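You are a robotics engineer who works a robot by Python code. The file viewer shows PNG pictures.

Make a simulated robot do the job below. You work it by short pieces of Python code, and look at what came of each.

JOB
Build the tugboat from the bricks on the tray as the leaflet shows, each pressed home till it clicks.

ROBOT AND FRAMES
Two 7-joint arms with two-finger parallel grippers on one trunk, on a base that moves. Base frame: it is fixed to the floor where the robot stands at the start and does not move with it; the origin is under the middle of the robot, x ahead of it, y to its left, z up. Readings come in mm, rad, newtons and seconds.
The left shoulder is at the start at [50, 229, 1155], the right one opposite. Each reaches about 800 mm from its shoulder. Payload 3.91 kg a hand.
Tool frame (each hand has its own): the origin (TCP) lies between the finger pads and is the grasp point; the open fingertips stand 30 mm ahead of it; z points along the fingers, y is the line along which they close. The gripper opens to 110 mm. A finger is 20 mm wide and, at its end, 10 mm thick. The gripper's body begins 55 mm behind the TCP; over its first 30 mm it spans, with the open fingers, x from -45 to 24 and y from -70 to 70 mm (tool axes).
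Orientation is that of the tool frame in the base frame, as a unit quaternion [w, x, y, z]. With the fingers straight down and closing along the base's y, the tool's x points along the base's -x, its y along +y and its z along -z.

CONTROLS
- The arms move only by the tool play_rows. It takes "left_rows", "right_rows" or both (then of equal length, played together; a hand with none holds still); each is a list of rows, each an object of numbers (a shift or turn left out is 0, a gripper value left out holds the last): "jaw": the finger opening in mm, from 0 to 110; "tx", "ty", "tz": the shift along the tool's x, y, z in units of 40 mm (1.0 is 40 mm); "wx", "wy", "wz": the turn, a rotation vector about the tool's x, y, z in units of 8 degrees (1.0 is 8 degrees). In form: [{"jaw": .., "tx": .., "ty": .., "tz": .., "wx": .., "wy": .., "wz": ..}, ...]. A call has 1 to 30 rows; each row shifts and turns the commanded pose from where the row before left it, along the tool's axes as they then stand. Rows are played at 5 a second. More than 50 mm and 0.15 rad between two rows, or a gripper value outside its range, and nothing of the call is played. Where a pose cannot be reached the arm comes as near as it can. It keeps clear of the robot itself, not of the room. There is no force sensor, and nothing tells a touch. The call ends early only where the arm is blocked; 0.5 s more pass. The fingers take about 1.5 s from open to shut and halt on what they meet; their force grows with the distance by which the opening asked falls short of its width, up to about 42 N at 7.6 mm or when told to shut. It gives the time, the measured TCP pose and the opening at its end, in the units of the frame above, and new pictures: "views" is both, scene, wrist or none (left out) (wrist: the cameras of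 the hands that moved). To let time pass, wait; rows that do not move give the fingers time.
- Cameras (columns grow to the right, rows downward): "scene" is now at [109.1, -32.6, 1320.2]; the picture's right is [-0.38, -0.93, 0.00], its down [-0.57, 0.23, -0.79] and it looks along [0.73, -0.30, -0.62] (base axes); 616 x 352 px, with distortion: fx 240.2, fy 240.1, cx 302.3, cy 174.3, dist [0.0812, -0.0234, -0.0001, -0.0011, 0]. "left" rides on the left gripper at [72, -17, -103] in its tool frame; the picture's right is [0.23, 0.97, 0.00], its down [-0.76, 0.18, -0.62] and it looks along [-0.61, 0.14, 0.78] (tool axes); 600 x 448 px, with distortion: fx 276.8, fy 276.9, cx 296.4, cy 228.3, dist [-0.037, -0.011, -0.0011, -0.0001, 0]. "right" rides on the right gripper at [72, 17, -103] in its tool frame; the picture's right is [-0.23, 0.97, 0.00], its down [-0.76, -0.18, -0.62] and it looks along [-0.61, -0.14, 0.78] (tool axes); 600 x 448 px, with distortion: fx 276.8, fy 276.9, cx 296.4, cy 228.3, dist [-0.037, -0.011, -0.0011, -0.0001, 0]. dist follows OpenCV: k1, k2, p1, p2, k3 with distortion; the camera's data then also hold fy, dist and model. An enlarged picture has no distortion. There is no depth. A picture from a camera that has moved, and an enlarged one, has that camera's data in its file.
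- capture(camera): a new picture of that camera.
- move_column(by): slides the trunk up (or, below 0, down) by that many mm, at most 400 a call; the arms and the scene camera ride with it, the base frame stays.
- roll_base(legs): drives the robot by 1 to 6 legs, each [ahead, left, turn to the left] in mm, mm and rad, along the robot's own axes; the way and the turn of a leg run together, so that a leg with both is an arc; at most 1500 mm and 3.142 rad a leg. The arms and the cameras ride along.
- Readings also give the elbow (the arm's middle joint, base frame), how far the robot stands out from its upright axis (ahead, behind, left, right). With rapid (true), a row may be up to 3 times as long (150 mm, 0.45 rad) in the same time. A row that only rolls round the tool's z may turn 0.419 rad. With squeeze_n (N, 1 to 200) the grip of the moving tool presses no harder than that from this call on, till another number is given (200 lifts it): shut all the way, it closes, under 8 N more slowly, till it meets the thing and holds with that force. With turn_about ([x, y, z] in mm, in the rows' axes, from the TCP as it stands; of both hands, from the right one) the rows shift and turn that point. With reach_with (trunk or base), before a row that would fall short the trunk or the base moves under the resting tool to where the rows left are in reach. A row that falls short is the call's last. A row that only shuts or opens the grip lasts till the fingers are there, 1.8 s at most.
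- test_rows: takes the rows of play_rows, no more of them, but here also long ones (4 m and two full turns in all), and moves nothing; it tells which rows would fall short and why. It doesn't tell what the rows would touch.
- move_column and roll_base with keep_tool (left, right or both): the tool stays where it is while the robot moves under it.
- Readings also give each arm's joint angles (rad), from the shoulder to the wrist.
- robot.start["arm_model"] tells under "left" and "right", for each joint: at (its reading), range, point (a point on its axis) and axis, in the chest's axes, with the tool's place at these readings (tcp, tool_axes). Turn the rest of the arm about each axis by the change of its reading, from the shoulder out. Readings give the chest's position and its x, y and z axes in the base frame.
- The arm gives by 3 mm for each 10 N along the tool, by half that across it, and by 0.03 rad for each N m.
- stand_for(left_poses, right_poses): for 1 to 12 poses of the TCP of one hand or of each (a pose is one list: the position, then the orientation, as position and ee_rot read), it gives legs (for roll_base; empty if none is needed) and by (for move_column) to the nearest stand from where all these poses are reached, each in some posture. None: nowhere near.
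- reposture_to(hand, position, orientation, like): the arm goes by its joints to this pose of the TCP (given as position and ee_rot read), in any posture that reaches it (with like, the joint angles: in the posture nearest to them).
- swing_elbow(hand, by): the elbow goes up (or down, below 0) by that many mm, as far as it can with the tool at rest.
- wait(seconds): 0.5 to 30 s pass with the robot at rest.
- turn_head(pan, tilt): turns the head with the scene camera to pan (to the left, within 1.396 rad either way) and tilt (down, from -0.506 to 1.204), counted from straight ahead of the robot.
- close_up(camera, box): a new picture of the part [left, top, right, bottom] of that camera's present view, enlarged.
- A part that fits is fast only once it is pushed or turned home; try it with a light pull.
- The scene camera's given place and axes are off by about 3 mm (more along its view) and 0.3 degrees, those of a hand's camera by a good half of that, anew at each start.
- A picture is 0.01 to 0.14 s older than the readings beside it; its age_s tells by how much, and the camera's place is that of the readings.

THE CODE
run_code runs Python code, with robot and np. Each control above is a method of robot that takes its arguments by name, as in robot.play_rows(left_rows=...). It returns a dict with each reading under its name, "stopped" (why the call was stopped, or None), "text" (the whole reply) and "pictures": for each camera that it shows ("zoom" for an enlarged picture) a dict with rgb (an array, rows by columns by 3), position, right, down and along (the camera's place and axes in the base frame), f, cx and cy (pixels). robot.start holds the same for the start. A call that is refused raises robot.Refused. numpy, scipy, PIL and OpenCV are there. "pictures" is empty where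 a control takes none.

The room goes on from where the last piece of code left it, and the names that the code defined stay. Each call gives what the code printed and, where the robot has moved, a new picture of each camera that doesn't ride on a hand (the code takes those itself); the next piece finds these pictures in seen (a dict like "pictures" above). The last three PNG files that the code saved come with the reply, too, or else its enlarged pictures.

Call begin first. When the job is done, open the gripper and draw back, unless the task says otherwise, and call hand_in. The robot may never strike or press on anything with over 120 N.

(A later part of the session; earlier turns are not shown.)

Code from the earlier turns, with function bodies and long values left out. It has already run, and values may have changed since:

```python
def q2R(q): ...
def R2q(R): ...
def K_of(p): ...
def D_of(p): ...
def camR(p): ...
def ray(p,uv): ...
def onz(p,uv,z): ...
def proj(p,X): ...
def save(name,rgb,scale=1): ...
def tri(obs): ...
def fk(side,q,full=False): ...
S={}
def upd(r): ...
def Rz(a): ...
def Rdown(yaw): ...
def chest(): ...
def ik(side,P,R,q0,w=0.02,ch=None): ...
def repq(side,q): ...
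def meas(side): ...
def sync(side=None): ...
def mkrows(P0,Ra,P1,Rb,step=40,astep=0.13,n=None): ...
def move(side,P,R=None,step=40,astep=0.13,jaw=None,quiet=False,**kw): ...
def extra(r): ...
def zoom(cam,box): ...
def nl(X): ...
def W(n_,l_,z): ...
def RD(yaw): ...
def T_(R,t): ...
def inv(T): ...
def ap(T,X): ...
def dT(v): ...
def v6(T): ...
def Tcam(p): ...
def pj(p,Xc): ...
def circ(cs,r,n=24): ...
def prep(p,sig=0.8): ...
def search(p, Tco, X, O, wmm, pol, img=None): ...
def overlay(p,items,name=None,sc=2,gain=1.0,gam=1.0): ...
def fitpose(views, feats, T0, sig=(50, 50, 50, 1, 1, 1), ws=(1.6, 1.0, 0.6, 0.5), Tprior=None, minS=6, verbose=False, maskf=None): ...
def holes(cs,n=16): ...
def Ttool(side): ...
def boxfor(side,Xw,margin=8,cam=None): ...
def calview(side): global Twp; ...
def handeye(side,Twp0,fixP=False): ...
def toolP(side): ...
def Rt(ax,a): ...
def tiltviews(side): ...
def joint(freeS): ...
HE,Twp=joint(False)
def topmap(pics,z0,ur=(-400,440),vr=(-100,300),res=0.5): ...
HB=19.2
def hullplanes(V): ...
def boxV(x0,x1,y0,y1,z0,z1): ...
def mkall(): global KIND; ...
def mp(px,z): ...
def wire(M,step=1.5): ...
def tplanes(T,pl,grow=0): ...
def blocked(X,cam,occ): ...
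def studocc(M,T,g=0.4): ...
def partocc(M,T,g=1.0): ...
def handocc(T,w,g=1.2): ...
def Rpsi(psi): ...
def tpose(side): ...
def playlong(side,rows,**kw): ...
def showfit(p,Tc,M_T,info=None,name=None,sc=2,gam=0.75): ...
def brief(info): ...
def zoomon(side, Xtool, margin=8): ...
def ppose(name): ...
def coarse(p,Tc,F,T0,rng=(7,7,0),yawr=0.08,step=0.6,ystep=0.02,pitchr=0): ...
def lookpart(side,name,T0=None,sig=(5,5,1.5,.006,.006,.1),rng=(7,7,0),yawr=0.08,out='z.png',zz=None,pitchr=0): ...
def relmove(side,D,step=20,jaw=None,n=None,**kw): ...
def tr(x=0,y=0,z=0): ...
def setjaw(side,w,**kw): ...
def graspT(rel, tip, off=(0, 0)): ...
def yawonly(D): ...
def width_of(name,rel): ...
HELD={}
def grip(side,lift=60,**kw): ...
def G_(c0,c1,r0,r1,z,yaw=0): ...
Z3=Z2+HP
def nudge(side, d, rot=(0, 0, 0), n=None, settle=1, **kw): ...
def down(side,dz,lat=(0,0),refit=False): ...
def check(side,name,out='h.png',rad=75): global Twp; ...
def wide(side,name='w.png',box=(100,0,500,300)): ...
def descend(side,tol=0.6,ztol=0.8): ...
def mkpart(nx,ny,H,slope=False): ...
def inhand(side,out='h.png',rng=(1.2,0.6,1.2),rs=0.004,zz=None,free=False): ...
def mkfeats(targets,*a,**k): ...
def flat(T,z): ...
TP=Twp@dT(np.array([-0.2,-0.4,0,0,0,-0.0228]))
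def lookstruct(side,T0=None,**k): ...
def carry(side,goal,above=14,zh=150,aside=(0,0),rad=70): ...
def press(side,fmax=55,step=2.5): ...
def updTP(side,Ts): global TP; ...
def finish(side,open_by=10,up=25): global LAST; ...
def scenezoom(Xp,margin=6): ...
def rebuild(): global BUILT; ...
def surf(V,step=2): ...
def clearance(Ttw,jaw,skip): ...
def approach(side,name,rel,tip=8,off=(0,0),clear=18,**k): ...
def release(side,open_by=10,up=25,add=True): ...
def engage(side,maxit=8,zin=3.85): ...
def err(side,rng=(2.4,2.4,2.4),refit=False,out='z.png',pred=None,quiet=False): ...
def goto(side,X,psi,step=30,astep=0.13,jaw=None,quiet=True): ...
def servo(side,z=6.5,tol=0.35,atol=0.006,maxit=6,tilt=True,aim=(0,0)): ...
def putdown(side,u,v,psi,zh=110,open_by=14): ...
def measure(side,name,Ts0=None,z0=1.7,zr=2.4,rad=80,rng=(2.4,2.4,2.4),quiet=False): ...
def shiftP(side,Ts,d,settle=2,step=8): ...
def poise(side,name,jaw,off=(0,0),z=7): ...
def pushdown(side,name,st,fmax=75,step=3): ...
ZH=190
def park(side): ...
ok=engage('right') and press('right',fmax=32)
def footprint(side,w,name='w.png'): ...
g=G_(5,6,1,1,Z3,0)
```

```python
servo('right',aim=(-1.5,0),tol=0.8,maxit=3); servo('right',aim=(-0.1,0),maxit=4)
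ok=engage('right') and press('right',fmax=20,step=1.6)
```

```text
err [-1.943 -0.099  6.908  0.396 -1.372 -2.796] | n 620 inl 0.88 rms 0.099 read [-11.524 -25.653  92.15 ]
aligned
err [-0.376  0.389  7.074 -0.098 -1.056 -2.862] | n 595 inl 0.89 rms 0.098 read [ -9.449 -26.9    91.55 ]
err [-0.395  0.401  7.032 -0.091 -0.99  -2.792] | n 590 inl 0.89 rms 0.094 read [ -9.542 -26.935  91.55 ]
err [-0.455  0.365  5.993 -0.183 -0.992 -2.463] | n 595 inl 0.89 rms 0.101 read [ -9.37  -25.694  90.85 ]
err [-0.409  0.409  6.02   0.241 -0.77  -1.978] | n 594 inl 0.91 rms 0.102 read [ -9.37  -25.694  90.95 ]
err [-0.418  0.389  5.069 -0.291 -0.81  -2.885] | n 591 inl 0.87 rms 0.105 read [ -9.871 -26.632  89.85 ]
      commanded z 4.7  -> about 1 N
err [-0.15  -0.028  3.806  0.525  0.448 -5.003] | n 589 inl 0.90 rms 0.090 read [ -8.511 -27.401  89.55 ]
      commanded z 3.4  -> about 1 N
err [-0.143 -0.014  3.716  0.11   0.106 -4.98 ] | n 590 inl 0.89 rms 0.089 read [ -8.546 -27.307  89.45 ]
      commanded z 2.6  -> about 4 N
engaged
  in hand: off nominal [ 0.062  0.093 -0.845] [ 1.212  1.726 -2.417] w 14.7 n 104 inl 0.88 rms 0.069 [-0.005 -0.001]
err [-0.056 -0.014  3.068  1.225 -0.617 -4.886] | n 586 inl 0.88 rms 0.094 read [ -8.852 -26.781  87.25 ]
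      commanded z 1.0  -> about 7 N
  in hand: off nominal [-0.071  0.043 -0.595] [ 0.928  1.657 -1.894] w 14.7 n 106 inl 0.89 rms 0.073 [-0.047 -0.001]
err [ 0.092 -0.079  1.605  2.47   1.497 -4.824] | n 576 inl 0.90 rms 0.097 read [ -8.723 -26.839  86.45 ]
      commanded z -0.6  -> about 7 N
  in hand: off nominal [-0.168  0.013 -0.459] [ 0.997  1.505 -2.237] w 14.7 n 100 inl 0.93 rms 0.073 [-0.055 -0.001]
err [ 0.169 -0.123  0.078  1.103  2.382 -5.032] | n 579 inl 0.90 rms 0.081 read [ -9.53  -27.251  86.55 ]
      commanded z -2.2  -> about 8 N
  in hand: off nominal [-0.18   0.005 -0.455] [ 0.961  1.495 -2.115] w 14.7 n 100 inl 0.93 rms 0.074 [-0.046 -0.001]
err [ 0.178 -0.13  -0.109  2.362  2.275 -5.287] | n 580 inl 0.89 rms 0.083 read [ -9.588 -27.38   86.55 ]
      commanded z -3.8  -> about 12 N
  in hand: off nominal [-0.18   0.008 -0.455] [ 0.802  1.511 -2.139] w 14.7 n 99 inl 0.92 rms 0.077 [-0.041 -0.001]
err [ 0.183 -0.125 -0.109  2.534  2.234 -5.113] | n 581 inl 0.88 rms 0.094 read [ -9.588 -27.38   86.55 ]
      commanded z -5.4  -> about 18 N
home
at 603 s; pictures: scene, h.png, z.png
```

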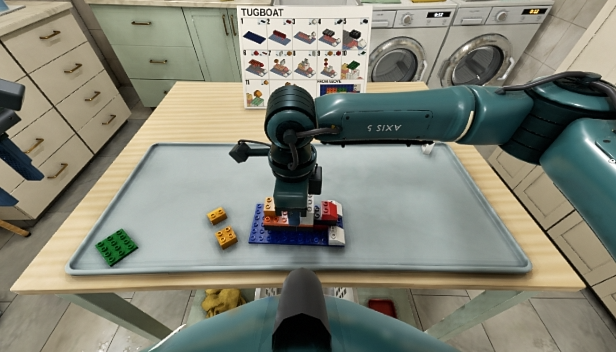

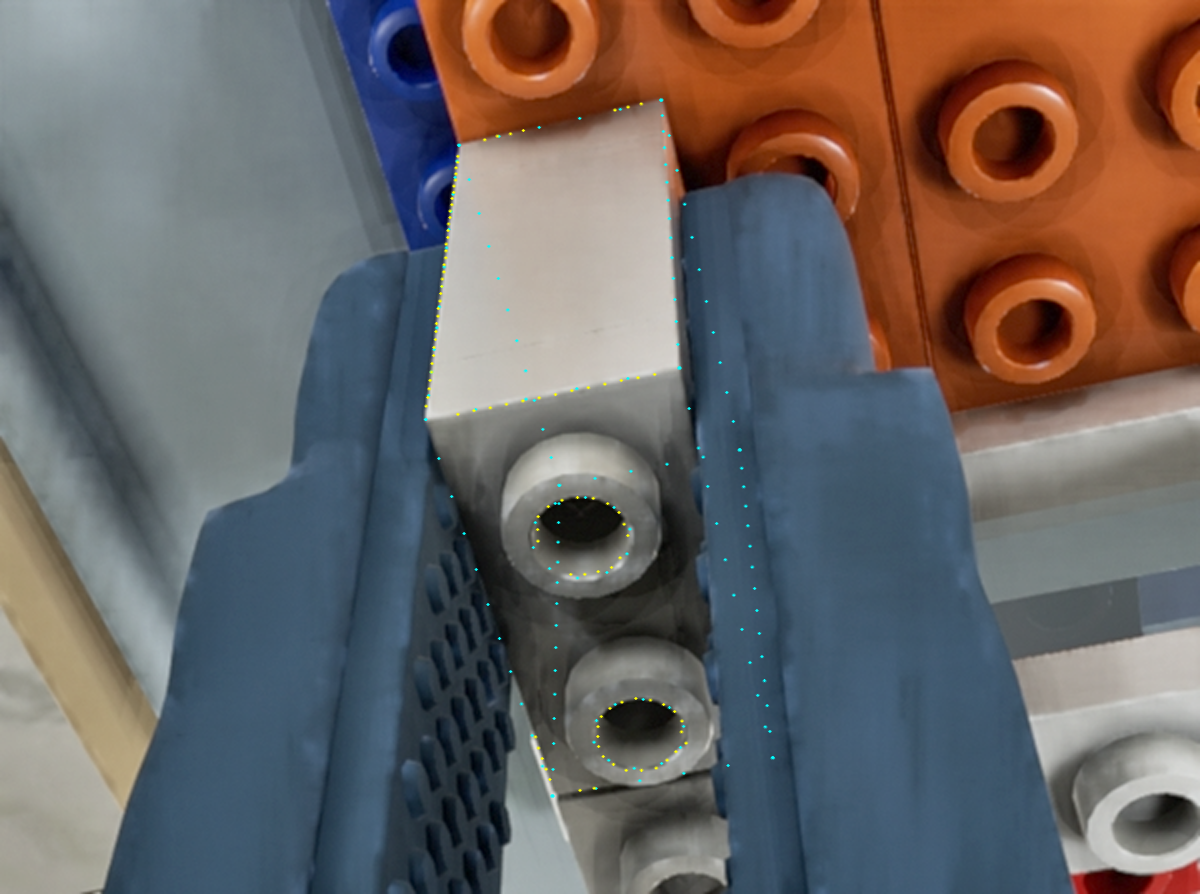

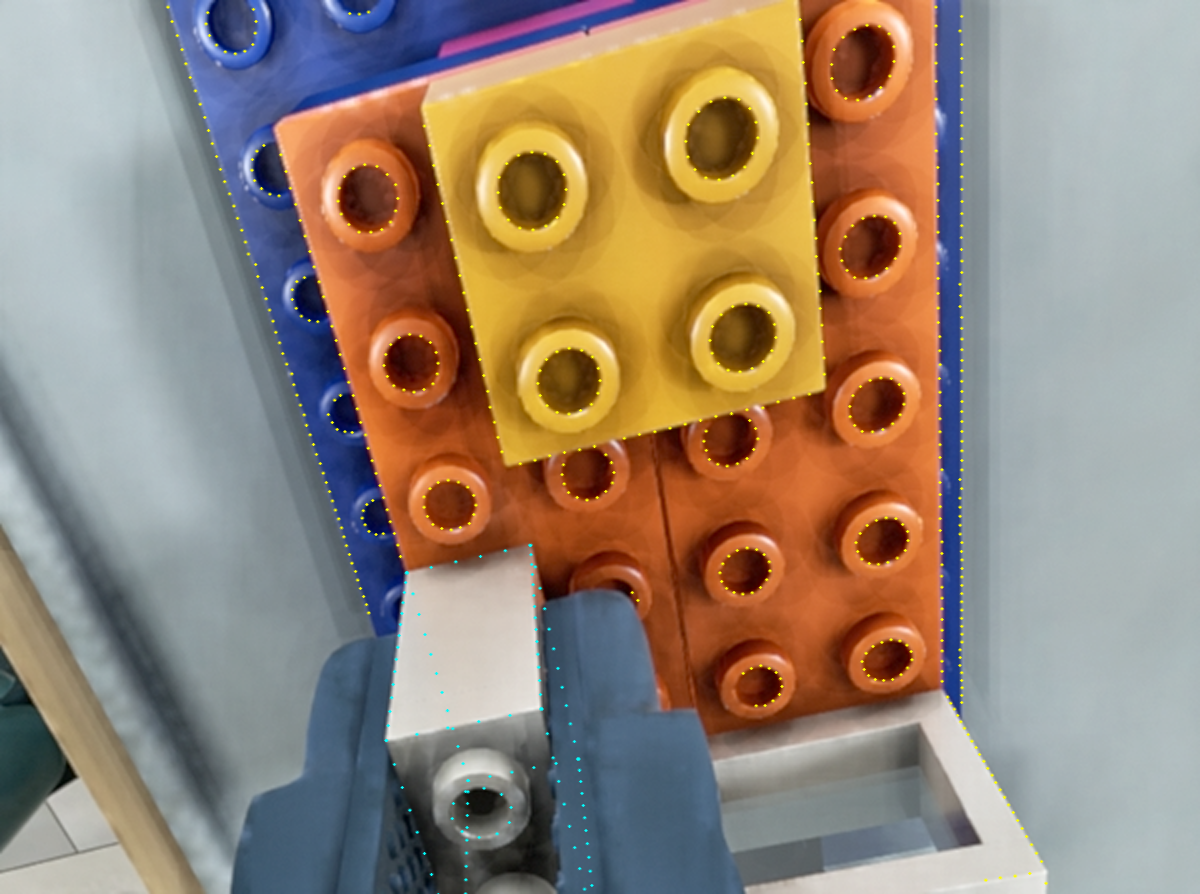

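```python
finish('right',open_by=10,up=40)
park('right')
r=upd(robot.roll_base(legs=[[30,0,0]]));print(r['stopped'],extra(r),nl(chest()[0]))
approach('right','w2A',np.pi,tip=11,off=(-3.5,0),clear=16,zh=130); footprint('right',32)
```

```text
plate now [-5.941 -3.307 -0.023]
check w2B [ 0.436 -0.06  -0.884  3.146  4.153 -1.465] n 124 inl 0.96 rms 0.071 bias [-0.036 -0.   ] sd [0.253 0.17  0.637 3.933 4.46  4.974]
   plate moved [ -4.674  -3.999   0.336  -0.314   0.101 -22.867]
   plate now [-4.674 -3.999 -0.023]
stopped in leg 1: the robot was blocked; the commanded pose is now the measured one ['stopped in leg 1: the robot was blocked; the commanded pose is now the measured one'] [ 328.47  -103.831 1103.4  ]
clearance [(299.2, 'wsB'), (300.0, 'base'), (324.8, 'r2')]
right at [349.171 246.697  81.35 ] off [-1.897 -1.589 -2.8  ] psi 80.0 w 31.8 q [1.473, 0.545, -1.367, 0.71, -1.747, 1.609, 0.342]
look n 138 inl 0.99 rms 0.041 bias [-0.02  0.  ] sd [0.185 0.147 0.466 3.321 2.658 4.555] [346.382 245.107  -6.565  -0.002   0.002  -1.752]
at 618 s; pictures: scene, h.png, z.png, w.png
```

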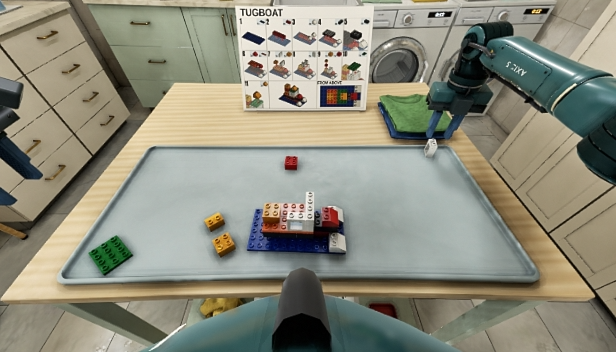

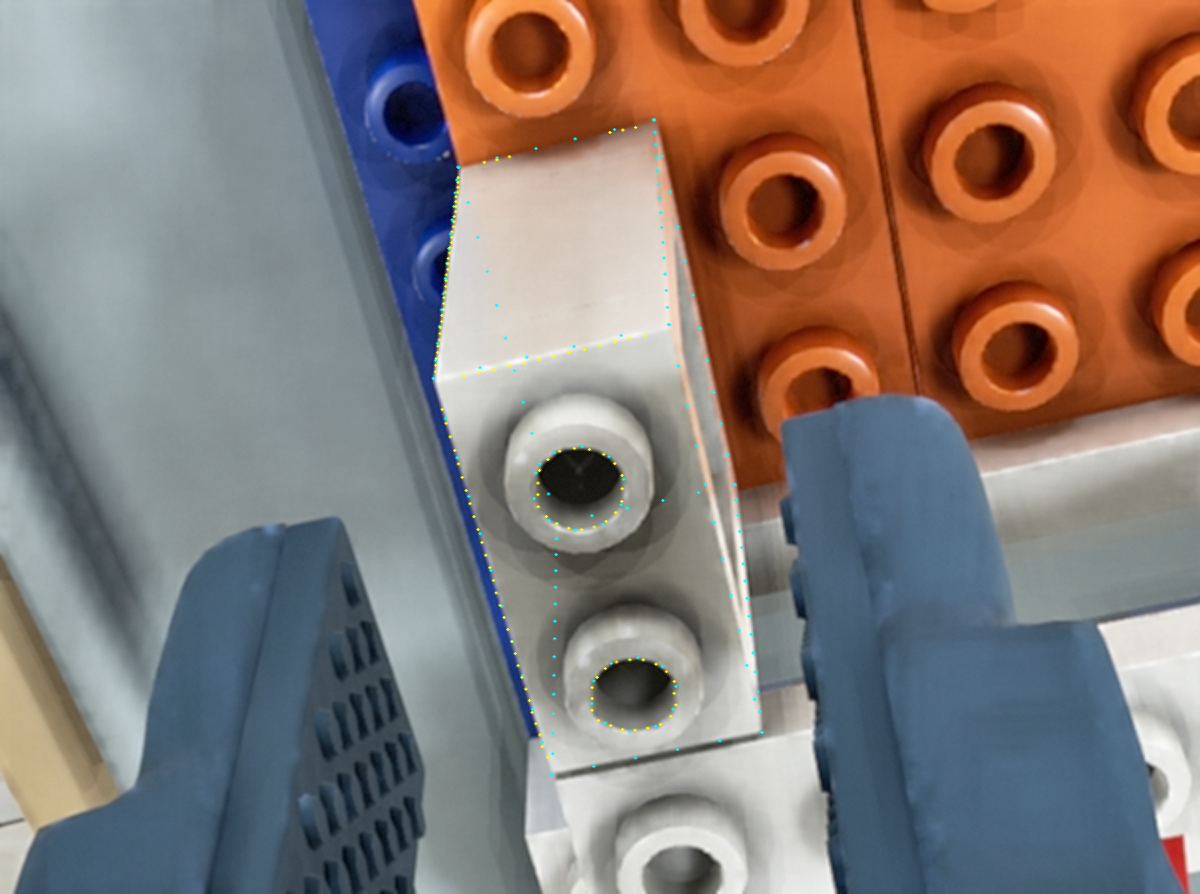

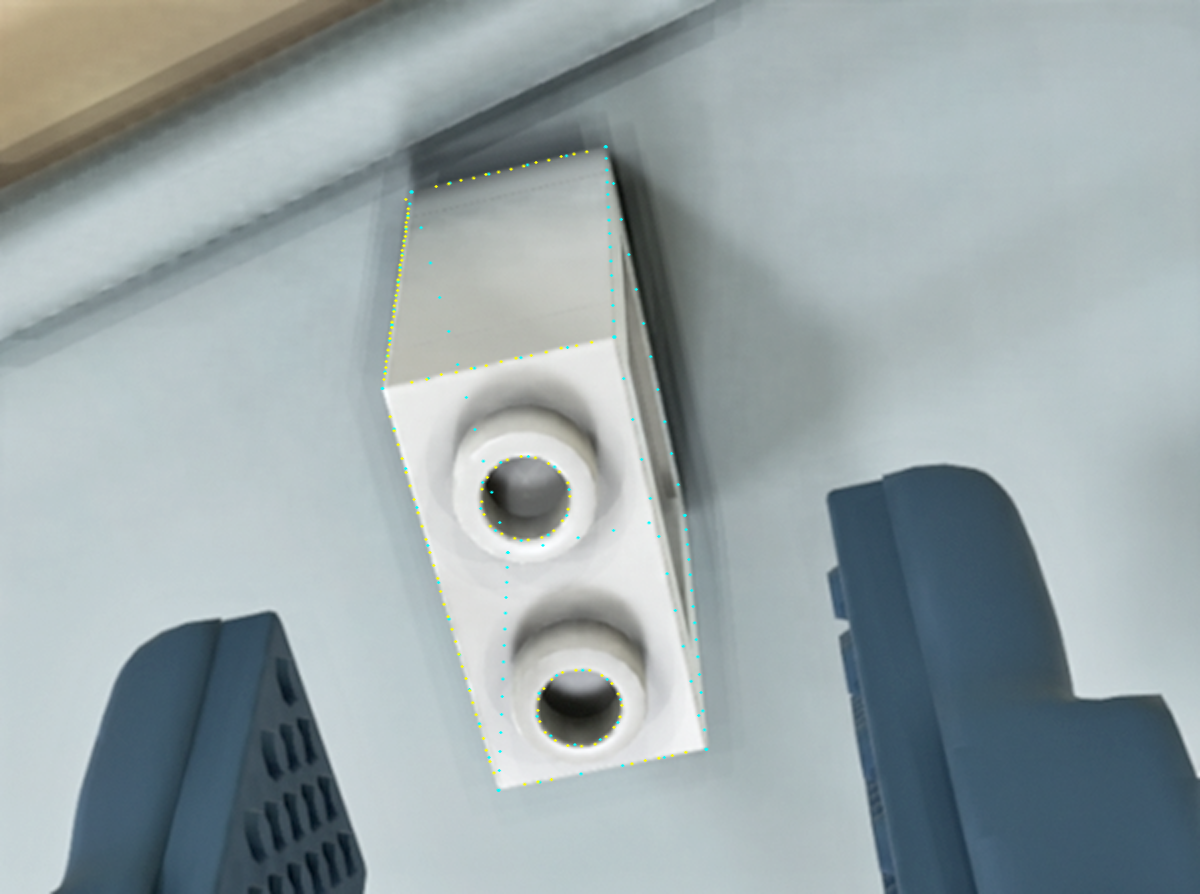

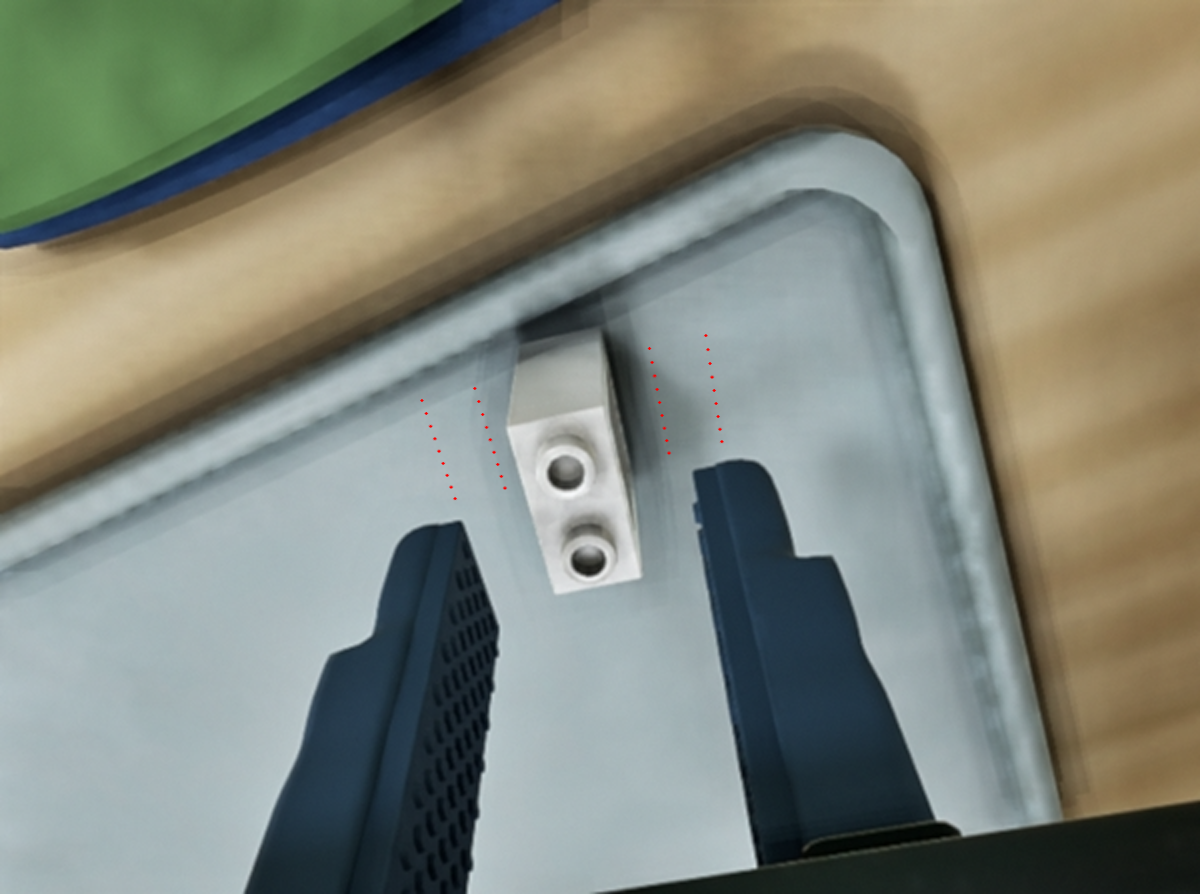

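```python
print({k:S[k] for k in ('robot x, y, heading','chest position','chest axes','stands out','trunk travel left (down, up)','head pan, tilt')}); print(nl(chest()[0]),nl(np.r_[S['robot x, y, heading'][:2],0]))
a=robot.capture(camera='left')['pictures']['left']; save('l.png',a['rgb'],2)
zz=zoom('scene',[170,270,450,352]); save('s.png',zz['rgb'],2)
```

```text
{'robot x, y, heading': [275.0, -208.4, -0.347], 'chest position': [274.0, -209.1, 1099.7], 'chest axes': [[0.9399, -0.3414, 0.0], [0.3414, 0.9399, 0.0], [0.0, 0.0, 1.0]], 'stands out': [720.0, 295.0, 598.0, 434.0], 'trunk travel left (down, up)': [-319.0, 184.0], 'head pan, tilt': [-0.002, 0.801]}
[ 328.572 -104.113 1099.7  ] [ 329.276 -103.116    0.   ]
at 618 s; pictures: l.png, s.png
```

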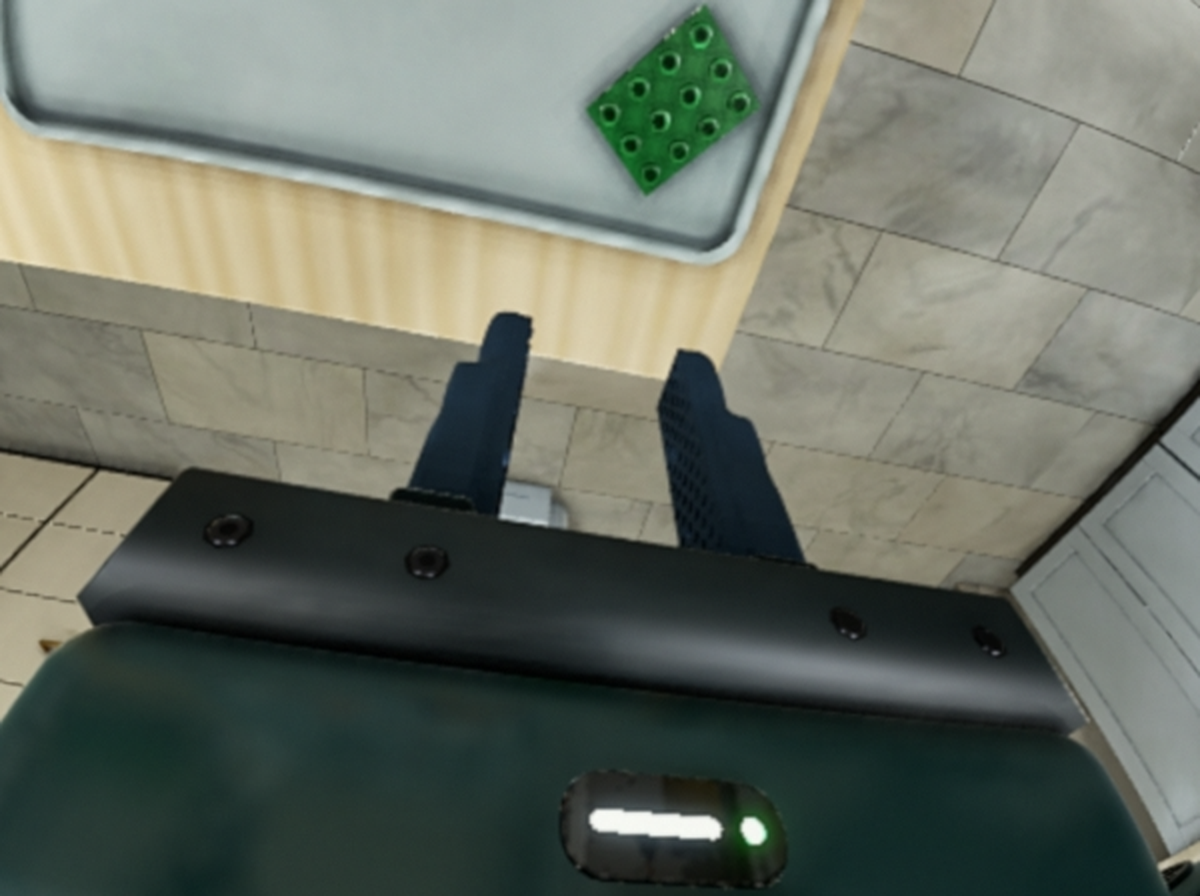

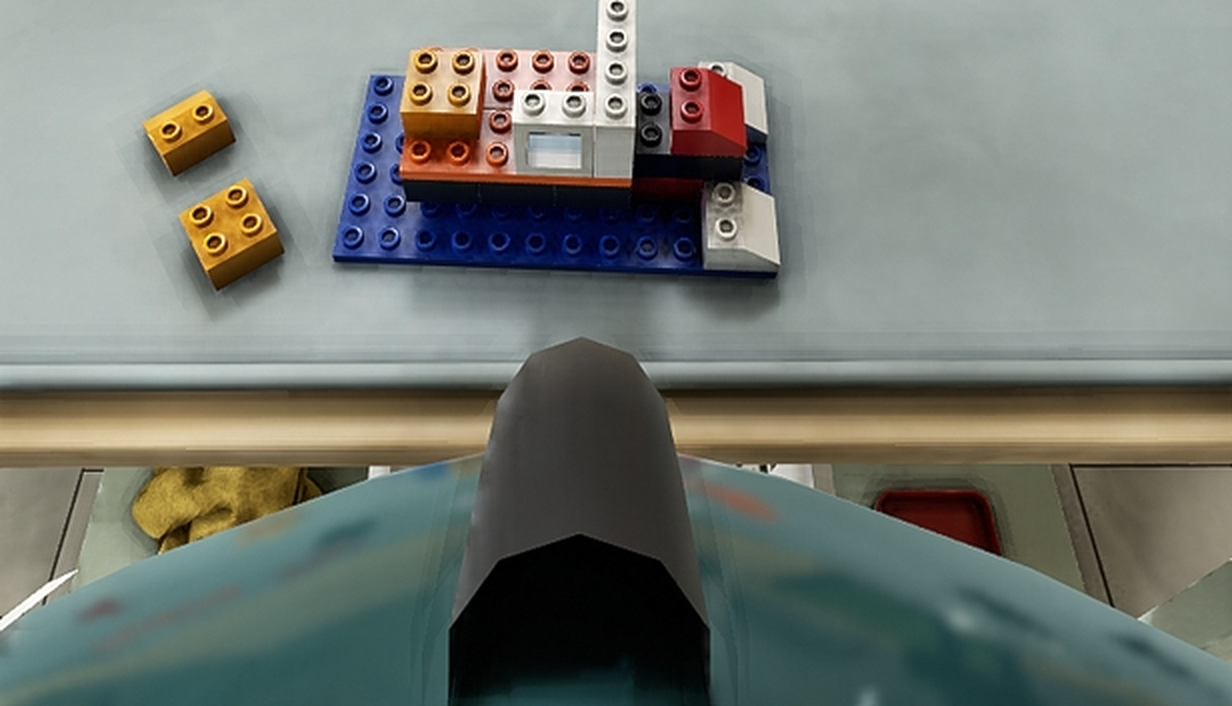

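```python
descend('right'); grip('right',lift=70); HELD['right']['bias']=(0.1,0,-0.15)
X0,p0=tpose('right'); goto('right',[X0[0]-30,X0[1]-90,X0[2]+30],p0)
r=upd(robot.roll_base(legs=[[-20,0,0]]));print(r['stopped'],extra(r),nl(chest()[0]))
playlong('right',[dict(tx=0)]*2)
g=G_(5,6,4,4,Z3,0); print('clear at goal',clearance(TP@g@inv(HELD['right']['T']),24,'w2A'))
carry('right',g,rad=65,zh=ZH+10,aside=(-5,0))
```

```text
above [-0.23  -0.093 38.121 -0.002]
  low [-0.092 -0.425  3.874 -0.005] inl 0.90
  low [0.148 0.512 0.908 0.005] inl 0.93
  low [-0.445  0.131  1.048 -0.004] inl 0.90
  low [-0.317 -0.029 -0.243 -0.005] inl 0.90
  in hand: off nominal [-0.347  0.11  -0.429] [-1.106  0.776 -2.268] w 14.7 n 95 inl 0.99 rms 0.054 [ 0.038 -0.   ]
  in hand: off nominal [-0.351  0.198 -0.477] [-2.655  0.52  -1.389] w 14.7 n 92 inl 0.91 rms 0.082 [ 0.046 -0.   ]
None [] [ 307.631 -104.094 1098.8  ]
clear at goal [(6.0, 'orB'), (6.4, 'orA'), (8.1, 'w2B')]
right at [-13.707  20.561  99.35 ] off [-0.709  0.448  0.029] psi 178.5 w 14.7 q [1.566, 0.209, -1.548, 1.634, -1.571, 1.595, -0.11]
  in hand: off nominal [-0.267  0.124 -0.454] [ 0.069  2.486 -1.714] w 14.7 n 103 inl 0.92 rms 0.076 [-0.039 -0.001]
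err [-5.565 -1.308 14.14  -5.458  0.909  0.156] | n 605 inl 0.93 rms 0.096 read [-13.614  20.596  99.55 ]
at 638 s; pictures: scene, h.png, z.png
```

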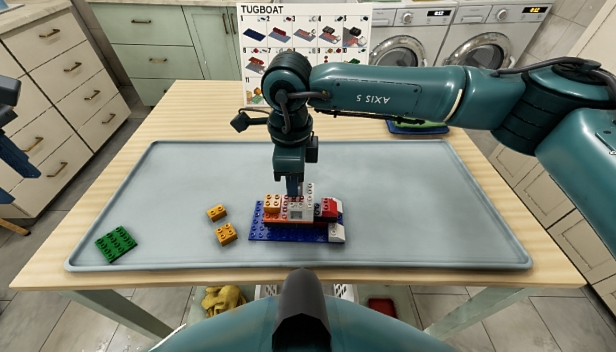

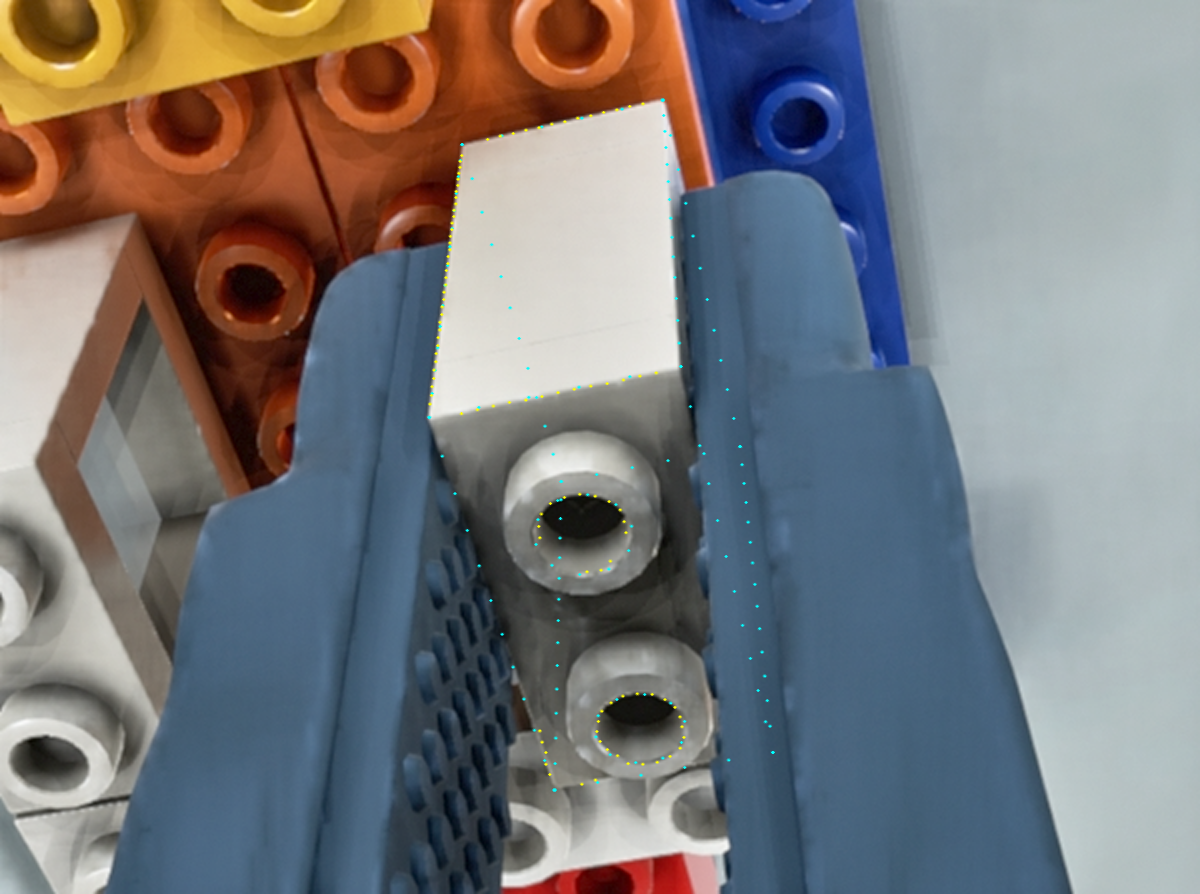

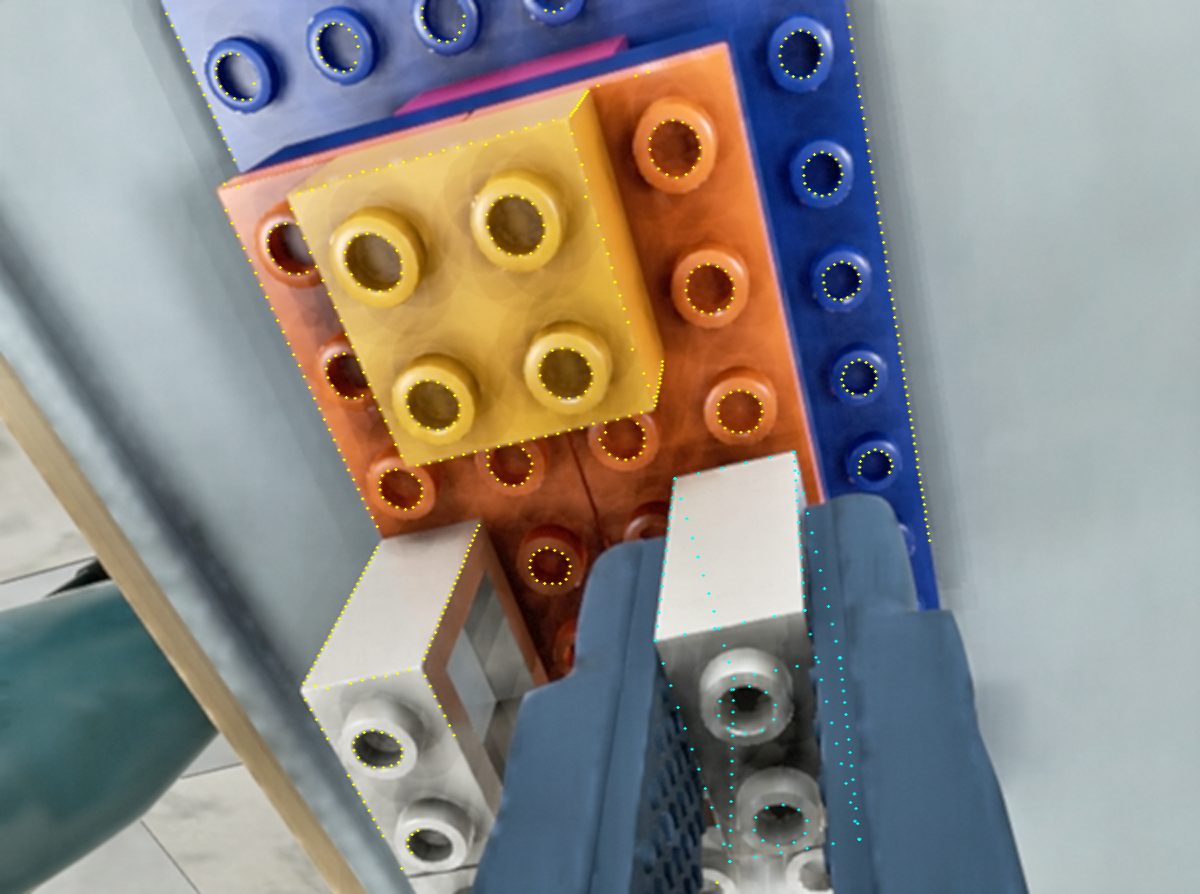

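```python
servo('right',aim=(-1.5,0),tol=0.8,maxit=3); servo('right',aim=(-0.1,0),maxit=4)
ok=engage('right') and press('right',fmax=20,step=1.6)
if ok: finish('right',open_by=8,up=40)
```

```text
err [-1.655 -0.221  5.682 -5.769  0.807 -0.522] | n 578 inl 0.95 rms 0.098 read [-10.479  21.354  90.85 ]
aligned
err [-0.611  0.51   6.979 -5.906  1.168  0.219] | n 588 inl 0.94 rms 0.091 read [-8.49  21.464 92.95 ]
err [-0.469 -0.459  7.065 -5.52   0.991  0.094] | n 593 inl 0.92 rms 0.093 read [-8.404 20.107 93.95 ]
err [-0.467 -0.376  7.062 -5.638  0.691  0.171] | n 591 inl 0.94 rms 0.096 read [-8.404 20.107 93.95 ]
err [-0.498 -0.414  7.056 -5.679  0.902  0.01 ] | n 594 inl 0.93 rms 0.103 read [-8.498 20.072 93.95 ]
err [-0.403  0.941  6.072 -5.818  0.739 -0.267] | n 581 inl 0.94 rms 0.096 read [-7.87  21.805 91.85 ]
      commanded z 5.8  -> about 1 N
err [ 0.007 -0.09   4.02  -5.413  0.442 -1.47 ] | n 576 inl 0.95 rms 0.093 read [-7.752 21.209 90.25 ]
      commanded z 4.5  -> about -1 N
err [ 0.013 -0.098  3.541 -5.008  0.768 -1.242] | n 578 inl 0.93 rms 0.097 read [-7.752 21.209 89.85 ]
      commanded z 3.2  -> about 1 N
err [ 0.002 -0.095  3.457 -5.011  0.782 -1.253] | n 574 inl 0.93 rms 0.095 read [-7.752 21.209 89.75 ]
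      commanded z 2.5  -> about 3 N
engaged
  in hand: off nominal [-0.174  0.159 -0.677] [-0.169  2.332 -0.729] w 14.7 n 103 inl 0.94 rms 0.062 [ 0.005 -0.001]
err [-0.099 -0.059  3.202 -3.895  0.974 -2.537] | n 570 inl 0.93 rms 0.096 read [-9.471 20.666 88.15 ]
      commanded z 0.9  -> about 8 N
  in hand: off nominal [-0.419  0.047 -0.236] [-0.053  2.194 -0.612] w 14.7 n 104 inl 0.93 rms 0.069 [-0.053 -0.001]
err [ 0.143 -0.165  0.899 -4.325  1.088 -2.911] | n 573 inl 0.95 rms 0.095 read [-8.515 22.096 86.15 ]
      commanded z -0.7  -> about 5 N
  in hand: off nominal [-0.275  0.122 -0.592] [ 0.153  1.691 -1.005] w 14.7 n 96 inl 0.91 rms 0.069 [ 0.011 -0.001]
err [ 0.005 -0.065  0.434 -3.851  0.61  -2.507] | n 569 inl 0.94 rms 0.095 read [-8.515 22.096 85.75 ]
      commanded z -2.3  -> about 9 N
  in hand: off nominal [-0.425  0.05  -0.282] [ 0.211  1.897 -1.226] w 14.7 n 100 inl 0.91 rms 0.069 [-0.056 -0.001]
err [ 0.157 -0.144  0.105 -3.651  0.068 -2.047] | n 569 inl 0.94 rms 0.098 read [-8.608 22.061 85.75 ]
      commanded z -3.9  -> about 13 N
  in hand: off nominal [-0.35   0.088 -0.451] [ 0.13   1.813 -1.062] w 14.7 n 96 inl 0.93 rms 0.079 [ 0.001 -0.001]
err [ 0.077 -0.1    0.265 -3.505  0.091 -2.16 ] | n 571 inl 0.94 rms 0.097 read [-8.608 22.061 85.75 ]
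      commanded z -5.5  -> about 19 N
home
   plate now [-5.364 -2.022 -0.022]
check w2A [ 0.398 -0.047 -0.467 -0.115  3.666  2.456] n 125 inl 0.96 rms 0.054 bias [-0.036 -0.   ] sd [0.251 0.17  0.641 3.89  4.614 4.868]
   plate moved [ -5.443  -3.26    0.308   2.579  -0.341 -21.753]
   plate now [-5.443 -3.26  -0.022]
at 650 s; pictures: scene, z.png, h.png
```

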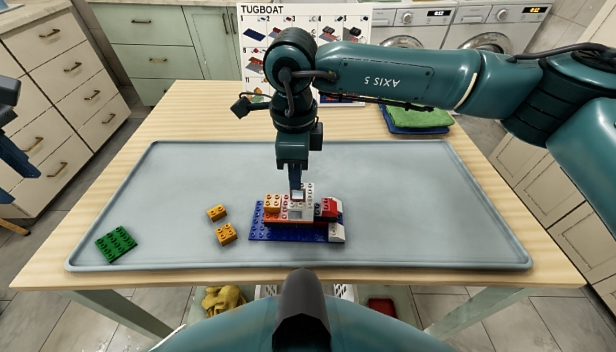

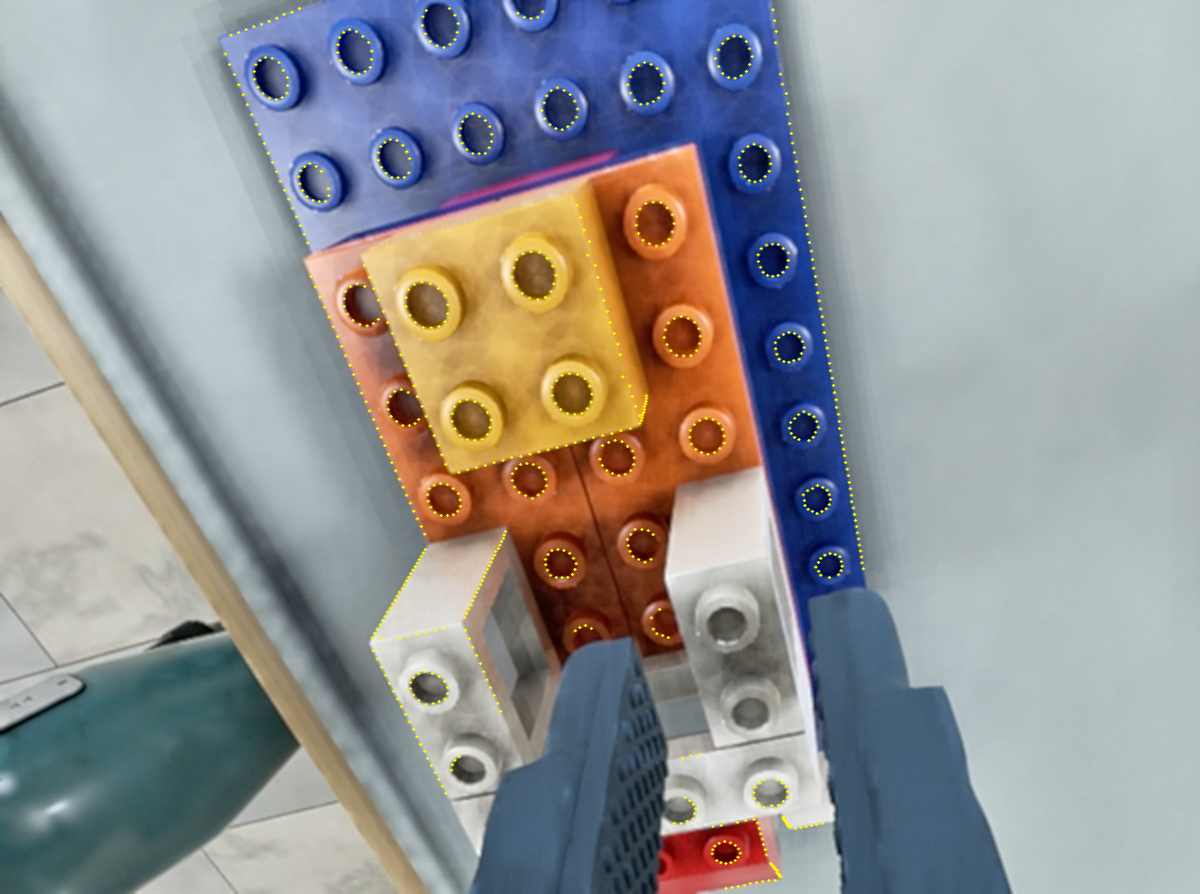

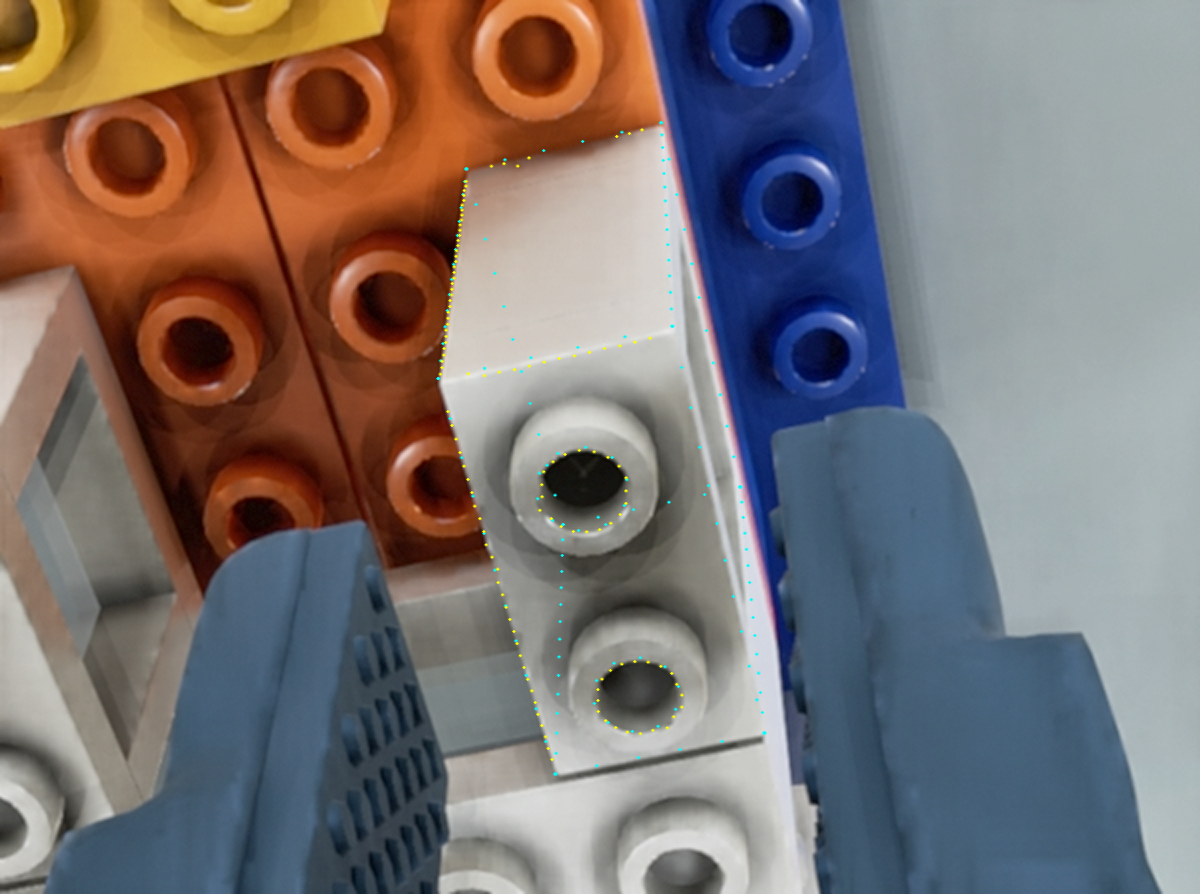

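```python
park('right')
approach('left','r2',0,tip=7,zh=150)
descend('left'); grip('left'); HELD['left']['bias']=(0.1,0,-0.1)
X0,p0=tpose('left'); goto('left',[X0[0]-20,X0[1]-50,160],p0)
g=G_(2,3,2,3,Z3+HB,0); print('clear at goal',clearance(TP@g@inv(HELD['left']['T']),44,'r2'))
carry('left',g,rad=75,zh=ZH)
servo('left',maxit=4)
ok=engage('left') and press('left',fmax=32)
if ok: finish('left',up=30)
```

```text
clearance [(104.7, 'base'), (119.2, 'bkB'), (119.2, 'bkC')]
left at [-24.609 193.051  65.65 ] off [ 0.641 -0.074  0.7  ] psi -0.6 w 49.5 q [1.459, 0.016, -1.435, 0.763, -1.747, 1.585, -0.857]
look n 202 inl 0.88 rms 0.102 bias [0.001 0.   ] sd [0.212 0.134 0.377 4.776 4.021 3.632] [-27.982 193.274  -6.563   0.003  -0.003  -0.032]
  above [ 0.2    0.063 26.127 -0.001]
  low [-0.494 -1.968  0.983  0.001] inl 0.93
  low [-0.397  0.078  1.263  0.002] inl 0.93
  low [0.451 0.056 0.245 0.002] inl 0.92
  in hand: off nominal [ 0.88  -0.181  0.06 ] [ 2.139  4.809 -0.743] w 30.4 n 173 inl 0.83 rms 0.144 [-0.006 -0.   ]
  in hand: off nominal [0.098 0.122 1.098] [ 0.285 -2.133 -0.103] w 30.4 n 174 inl 0.97 rms 0.101 [0.005 0.   ]
clear at goal [(7.1, 'y2'), (21.4, 'w2A'), (21.4, 'w2B')]
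left at [-54.156  -1.68  115.15 ] off [-0.548  0.399 -0.947] psi -1.5 w 30.4 q [1.564, 0.473, -1.499, 1.89, -1.55, 1.641, -0.19]
  in hand: off nominal [0.211 0.15  1.031] [-1.256  0.333 -0.619] w 30.4 n 166 inl 0.95 rms 0.100 [-0.008 -0.   ]
err [-1.031 -0.256 12.683 -6.945  0.193 -2.943] | n 677 inl 0.89 rms 0.106 read [-54.249  -1.715 115.05 ]
err [ 0.063  0.018  6.703 -6.201 -0.411 -2.858] | n 644 inl 0.88 rms 0.112 read [-52.96   -2.297 109.65 ]
aligned
err [-0.015 -0.055  4.956 -6.36  -0.159 -2.492] | n 637 inl 0.88 rms 0.112 read [-53.089  -2.239 106.25 ]
      commanded z 5.4  -> about -1 N
err [ 0.028 -0.075  4.31  -6.133 -0.259 -2.603] | n 629 inl 0.88 rms 0.117 read [-53.85   -2.206 105.95 ]
      commanded z 4.1  -> about 1 N
err [-0.196 -0.116  3.365 -6.421 -0.105 -1.167] | n 614 inl 0.89 rms 0.104 read [-53.757  -2.171 105.65 ]
      commanded z 2.8  -> about 2 N
engaged
  in hand: off nominal [0.24  0.093 0.978] [-0.226  0.506 -0.529] w 30.4 n 168 inl 0.95 rms 0.086 [-0.008 -0.001]
err [-0.174 -0.07   2.959 -4.305 -0.182 -0.965] | n 605 inl 0.88 rms 0.112 read [-53.064  -2.871 105.15 ]
      commanded z 0.3  -> about 9 N
  in hand: off nominal [0.261 0.117 0.938] [-0.1    0.139 -0.115] w 30.4 n 172 inl 0.95 rms 0.090 [-0.005 -0.001]
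err [-0.137 -0.086  2.715 -2.774 -0.137 -1.018] | n 608 inl 0.89 rms 0.105 read [-53.158  -2.906 104.85 ]
      commanded z -2.2  -> about 16 N
  in hand: off nominal [ 0.92  -0.081  0.131] [ 0.52   7.003 -1.659] w 30.4 n 170 inl 0.89 rms 0.109 [-0.019 -0.001]
err [ 0.542  0.11   1.389 -2.524 -4.144  1.014] | n 599 inl 0.89 rms 0.106 read [-53.198  -1.104 101.85 ]
      commanded z -4.7  -> about 20 N
  in hand: off nominal [0.557 0.017 0.546] [ 0.571  3.061 -1.505] w 30.4 n 170 inl 0.91 rms 0.073 [-0.013 -0.001]
err [ 0.183  0.031  0.29  -1.031  0.318  0.798] | n 595 inl 0.88 rms 0.115 read [-53.162  -1.198 101.75 ]
      commanded z -7.2  -> about 25 N
  in hand: off nominal [0.473 0.057 0.683] [ 0.325  2.644 -1.123] w 30.4 n 168 inl 0.94 rms 0.078 [-0.015 -0.001]
err [ 0.114 -0.     0.078  1.363 -0.492  0.422] | n 588 inl 0.88 rms 0.103 read [-53.162  -1.198 101.65 ]
      commanded z -9.7  -> about 33 N
force limit; z 0.0782385014209126
   plate now [-4.864 -2.444 -0.022]
check r2 [ 0.078  0.011  0.002 -5.277 -5.344  0.843] n 198 inl 0.98 rms 0.053 bias [-0.007 -0.   ] sd [0.145 0.155 0.316 6.705 3.471 3.606]
   plate moved [ -4.227  -2.443   1.074   0.392  -0.813 -21.216]
   plate now [-4.227 -2.443 -0.021]
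at 681 s; pictures: scene, z.png, h.png
```

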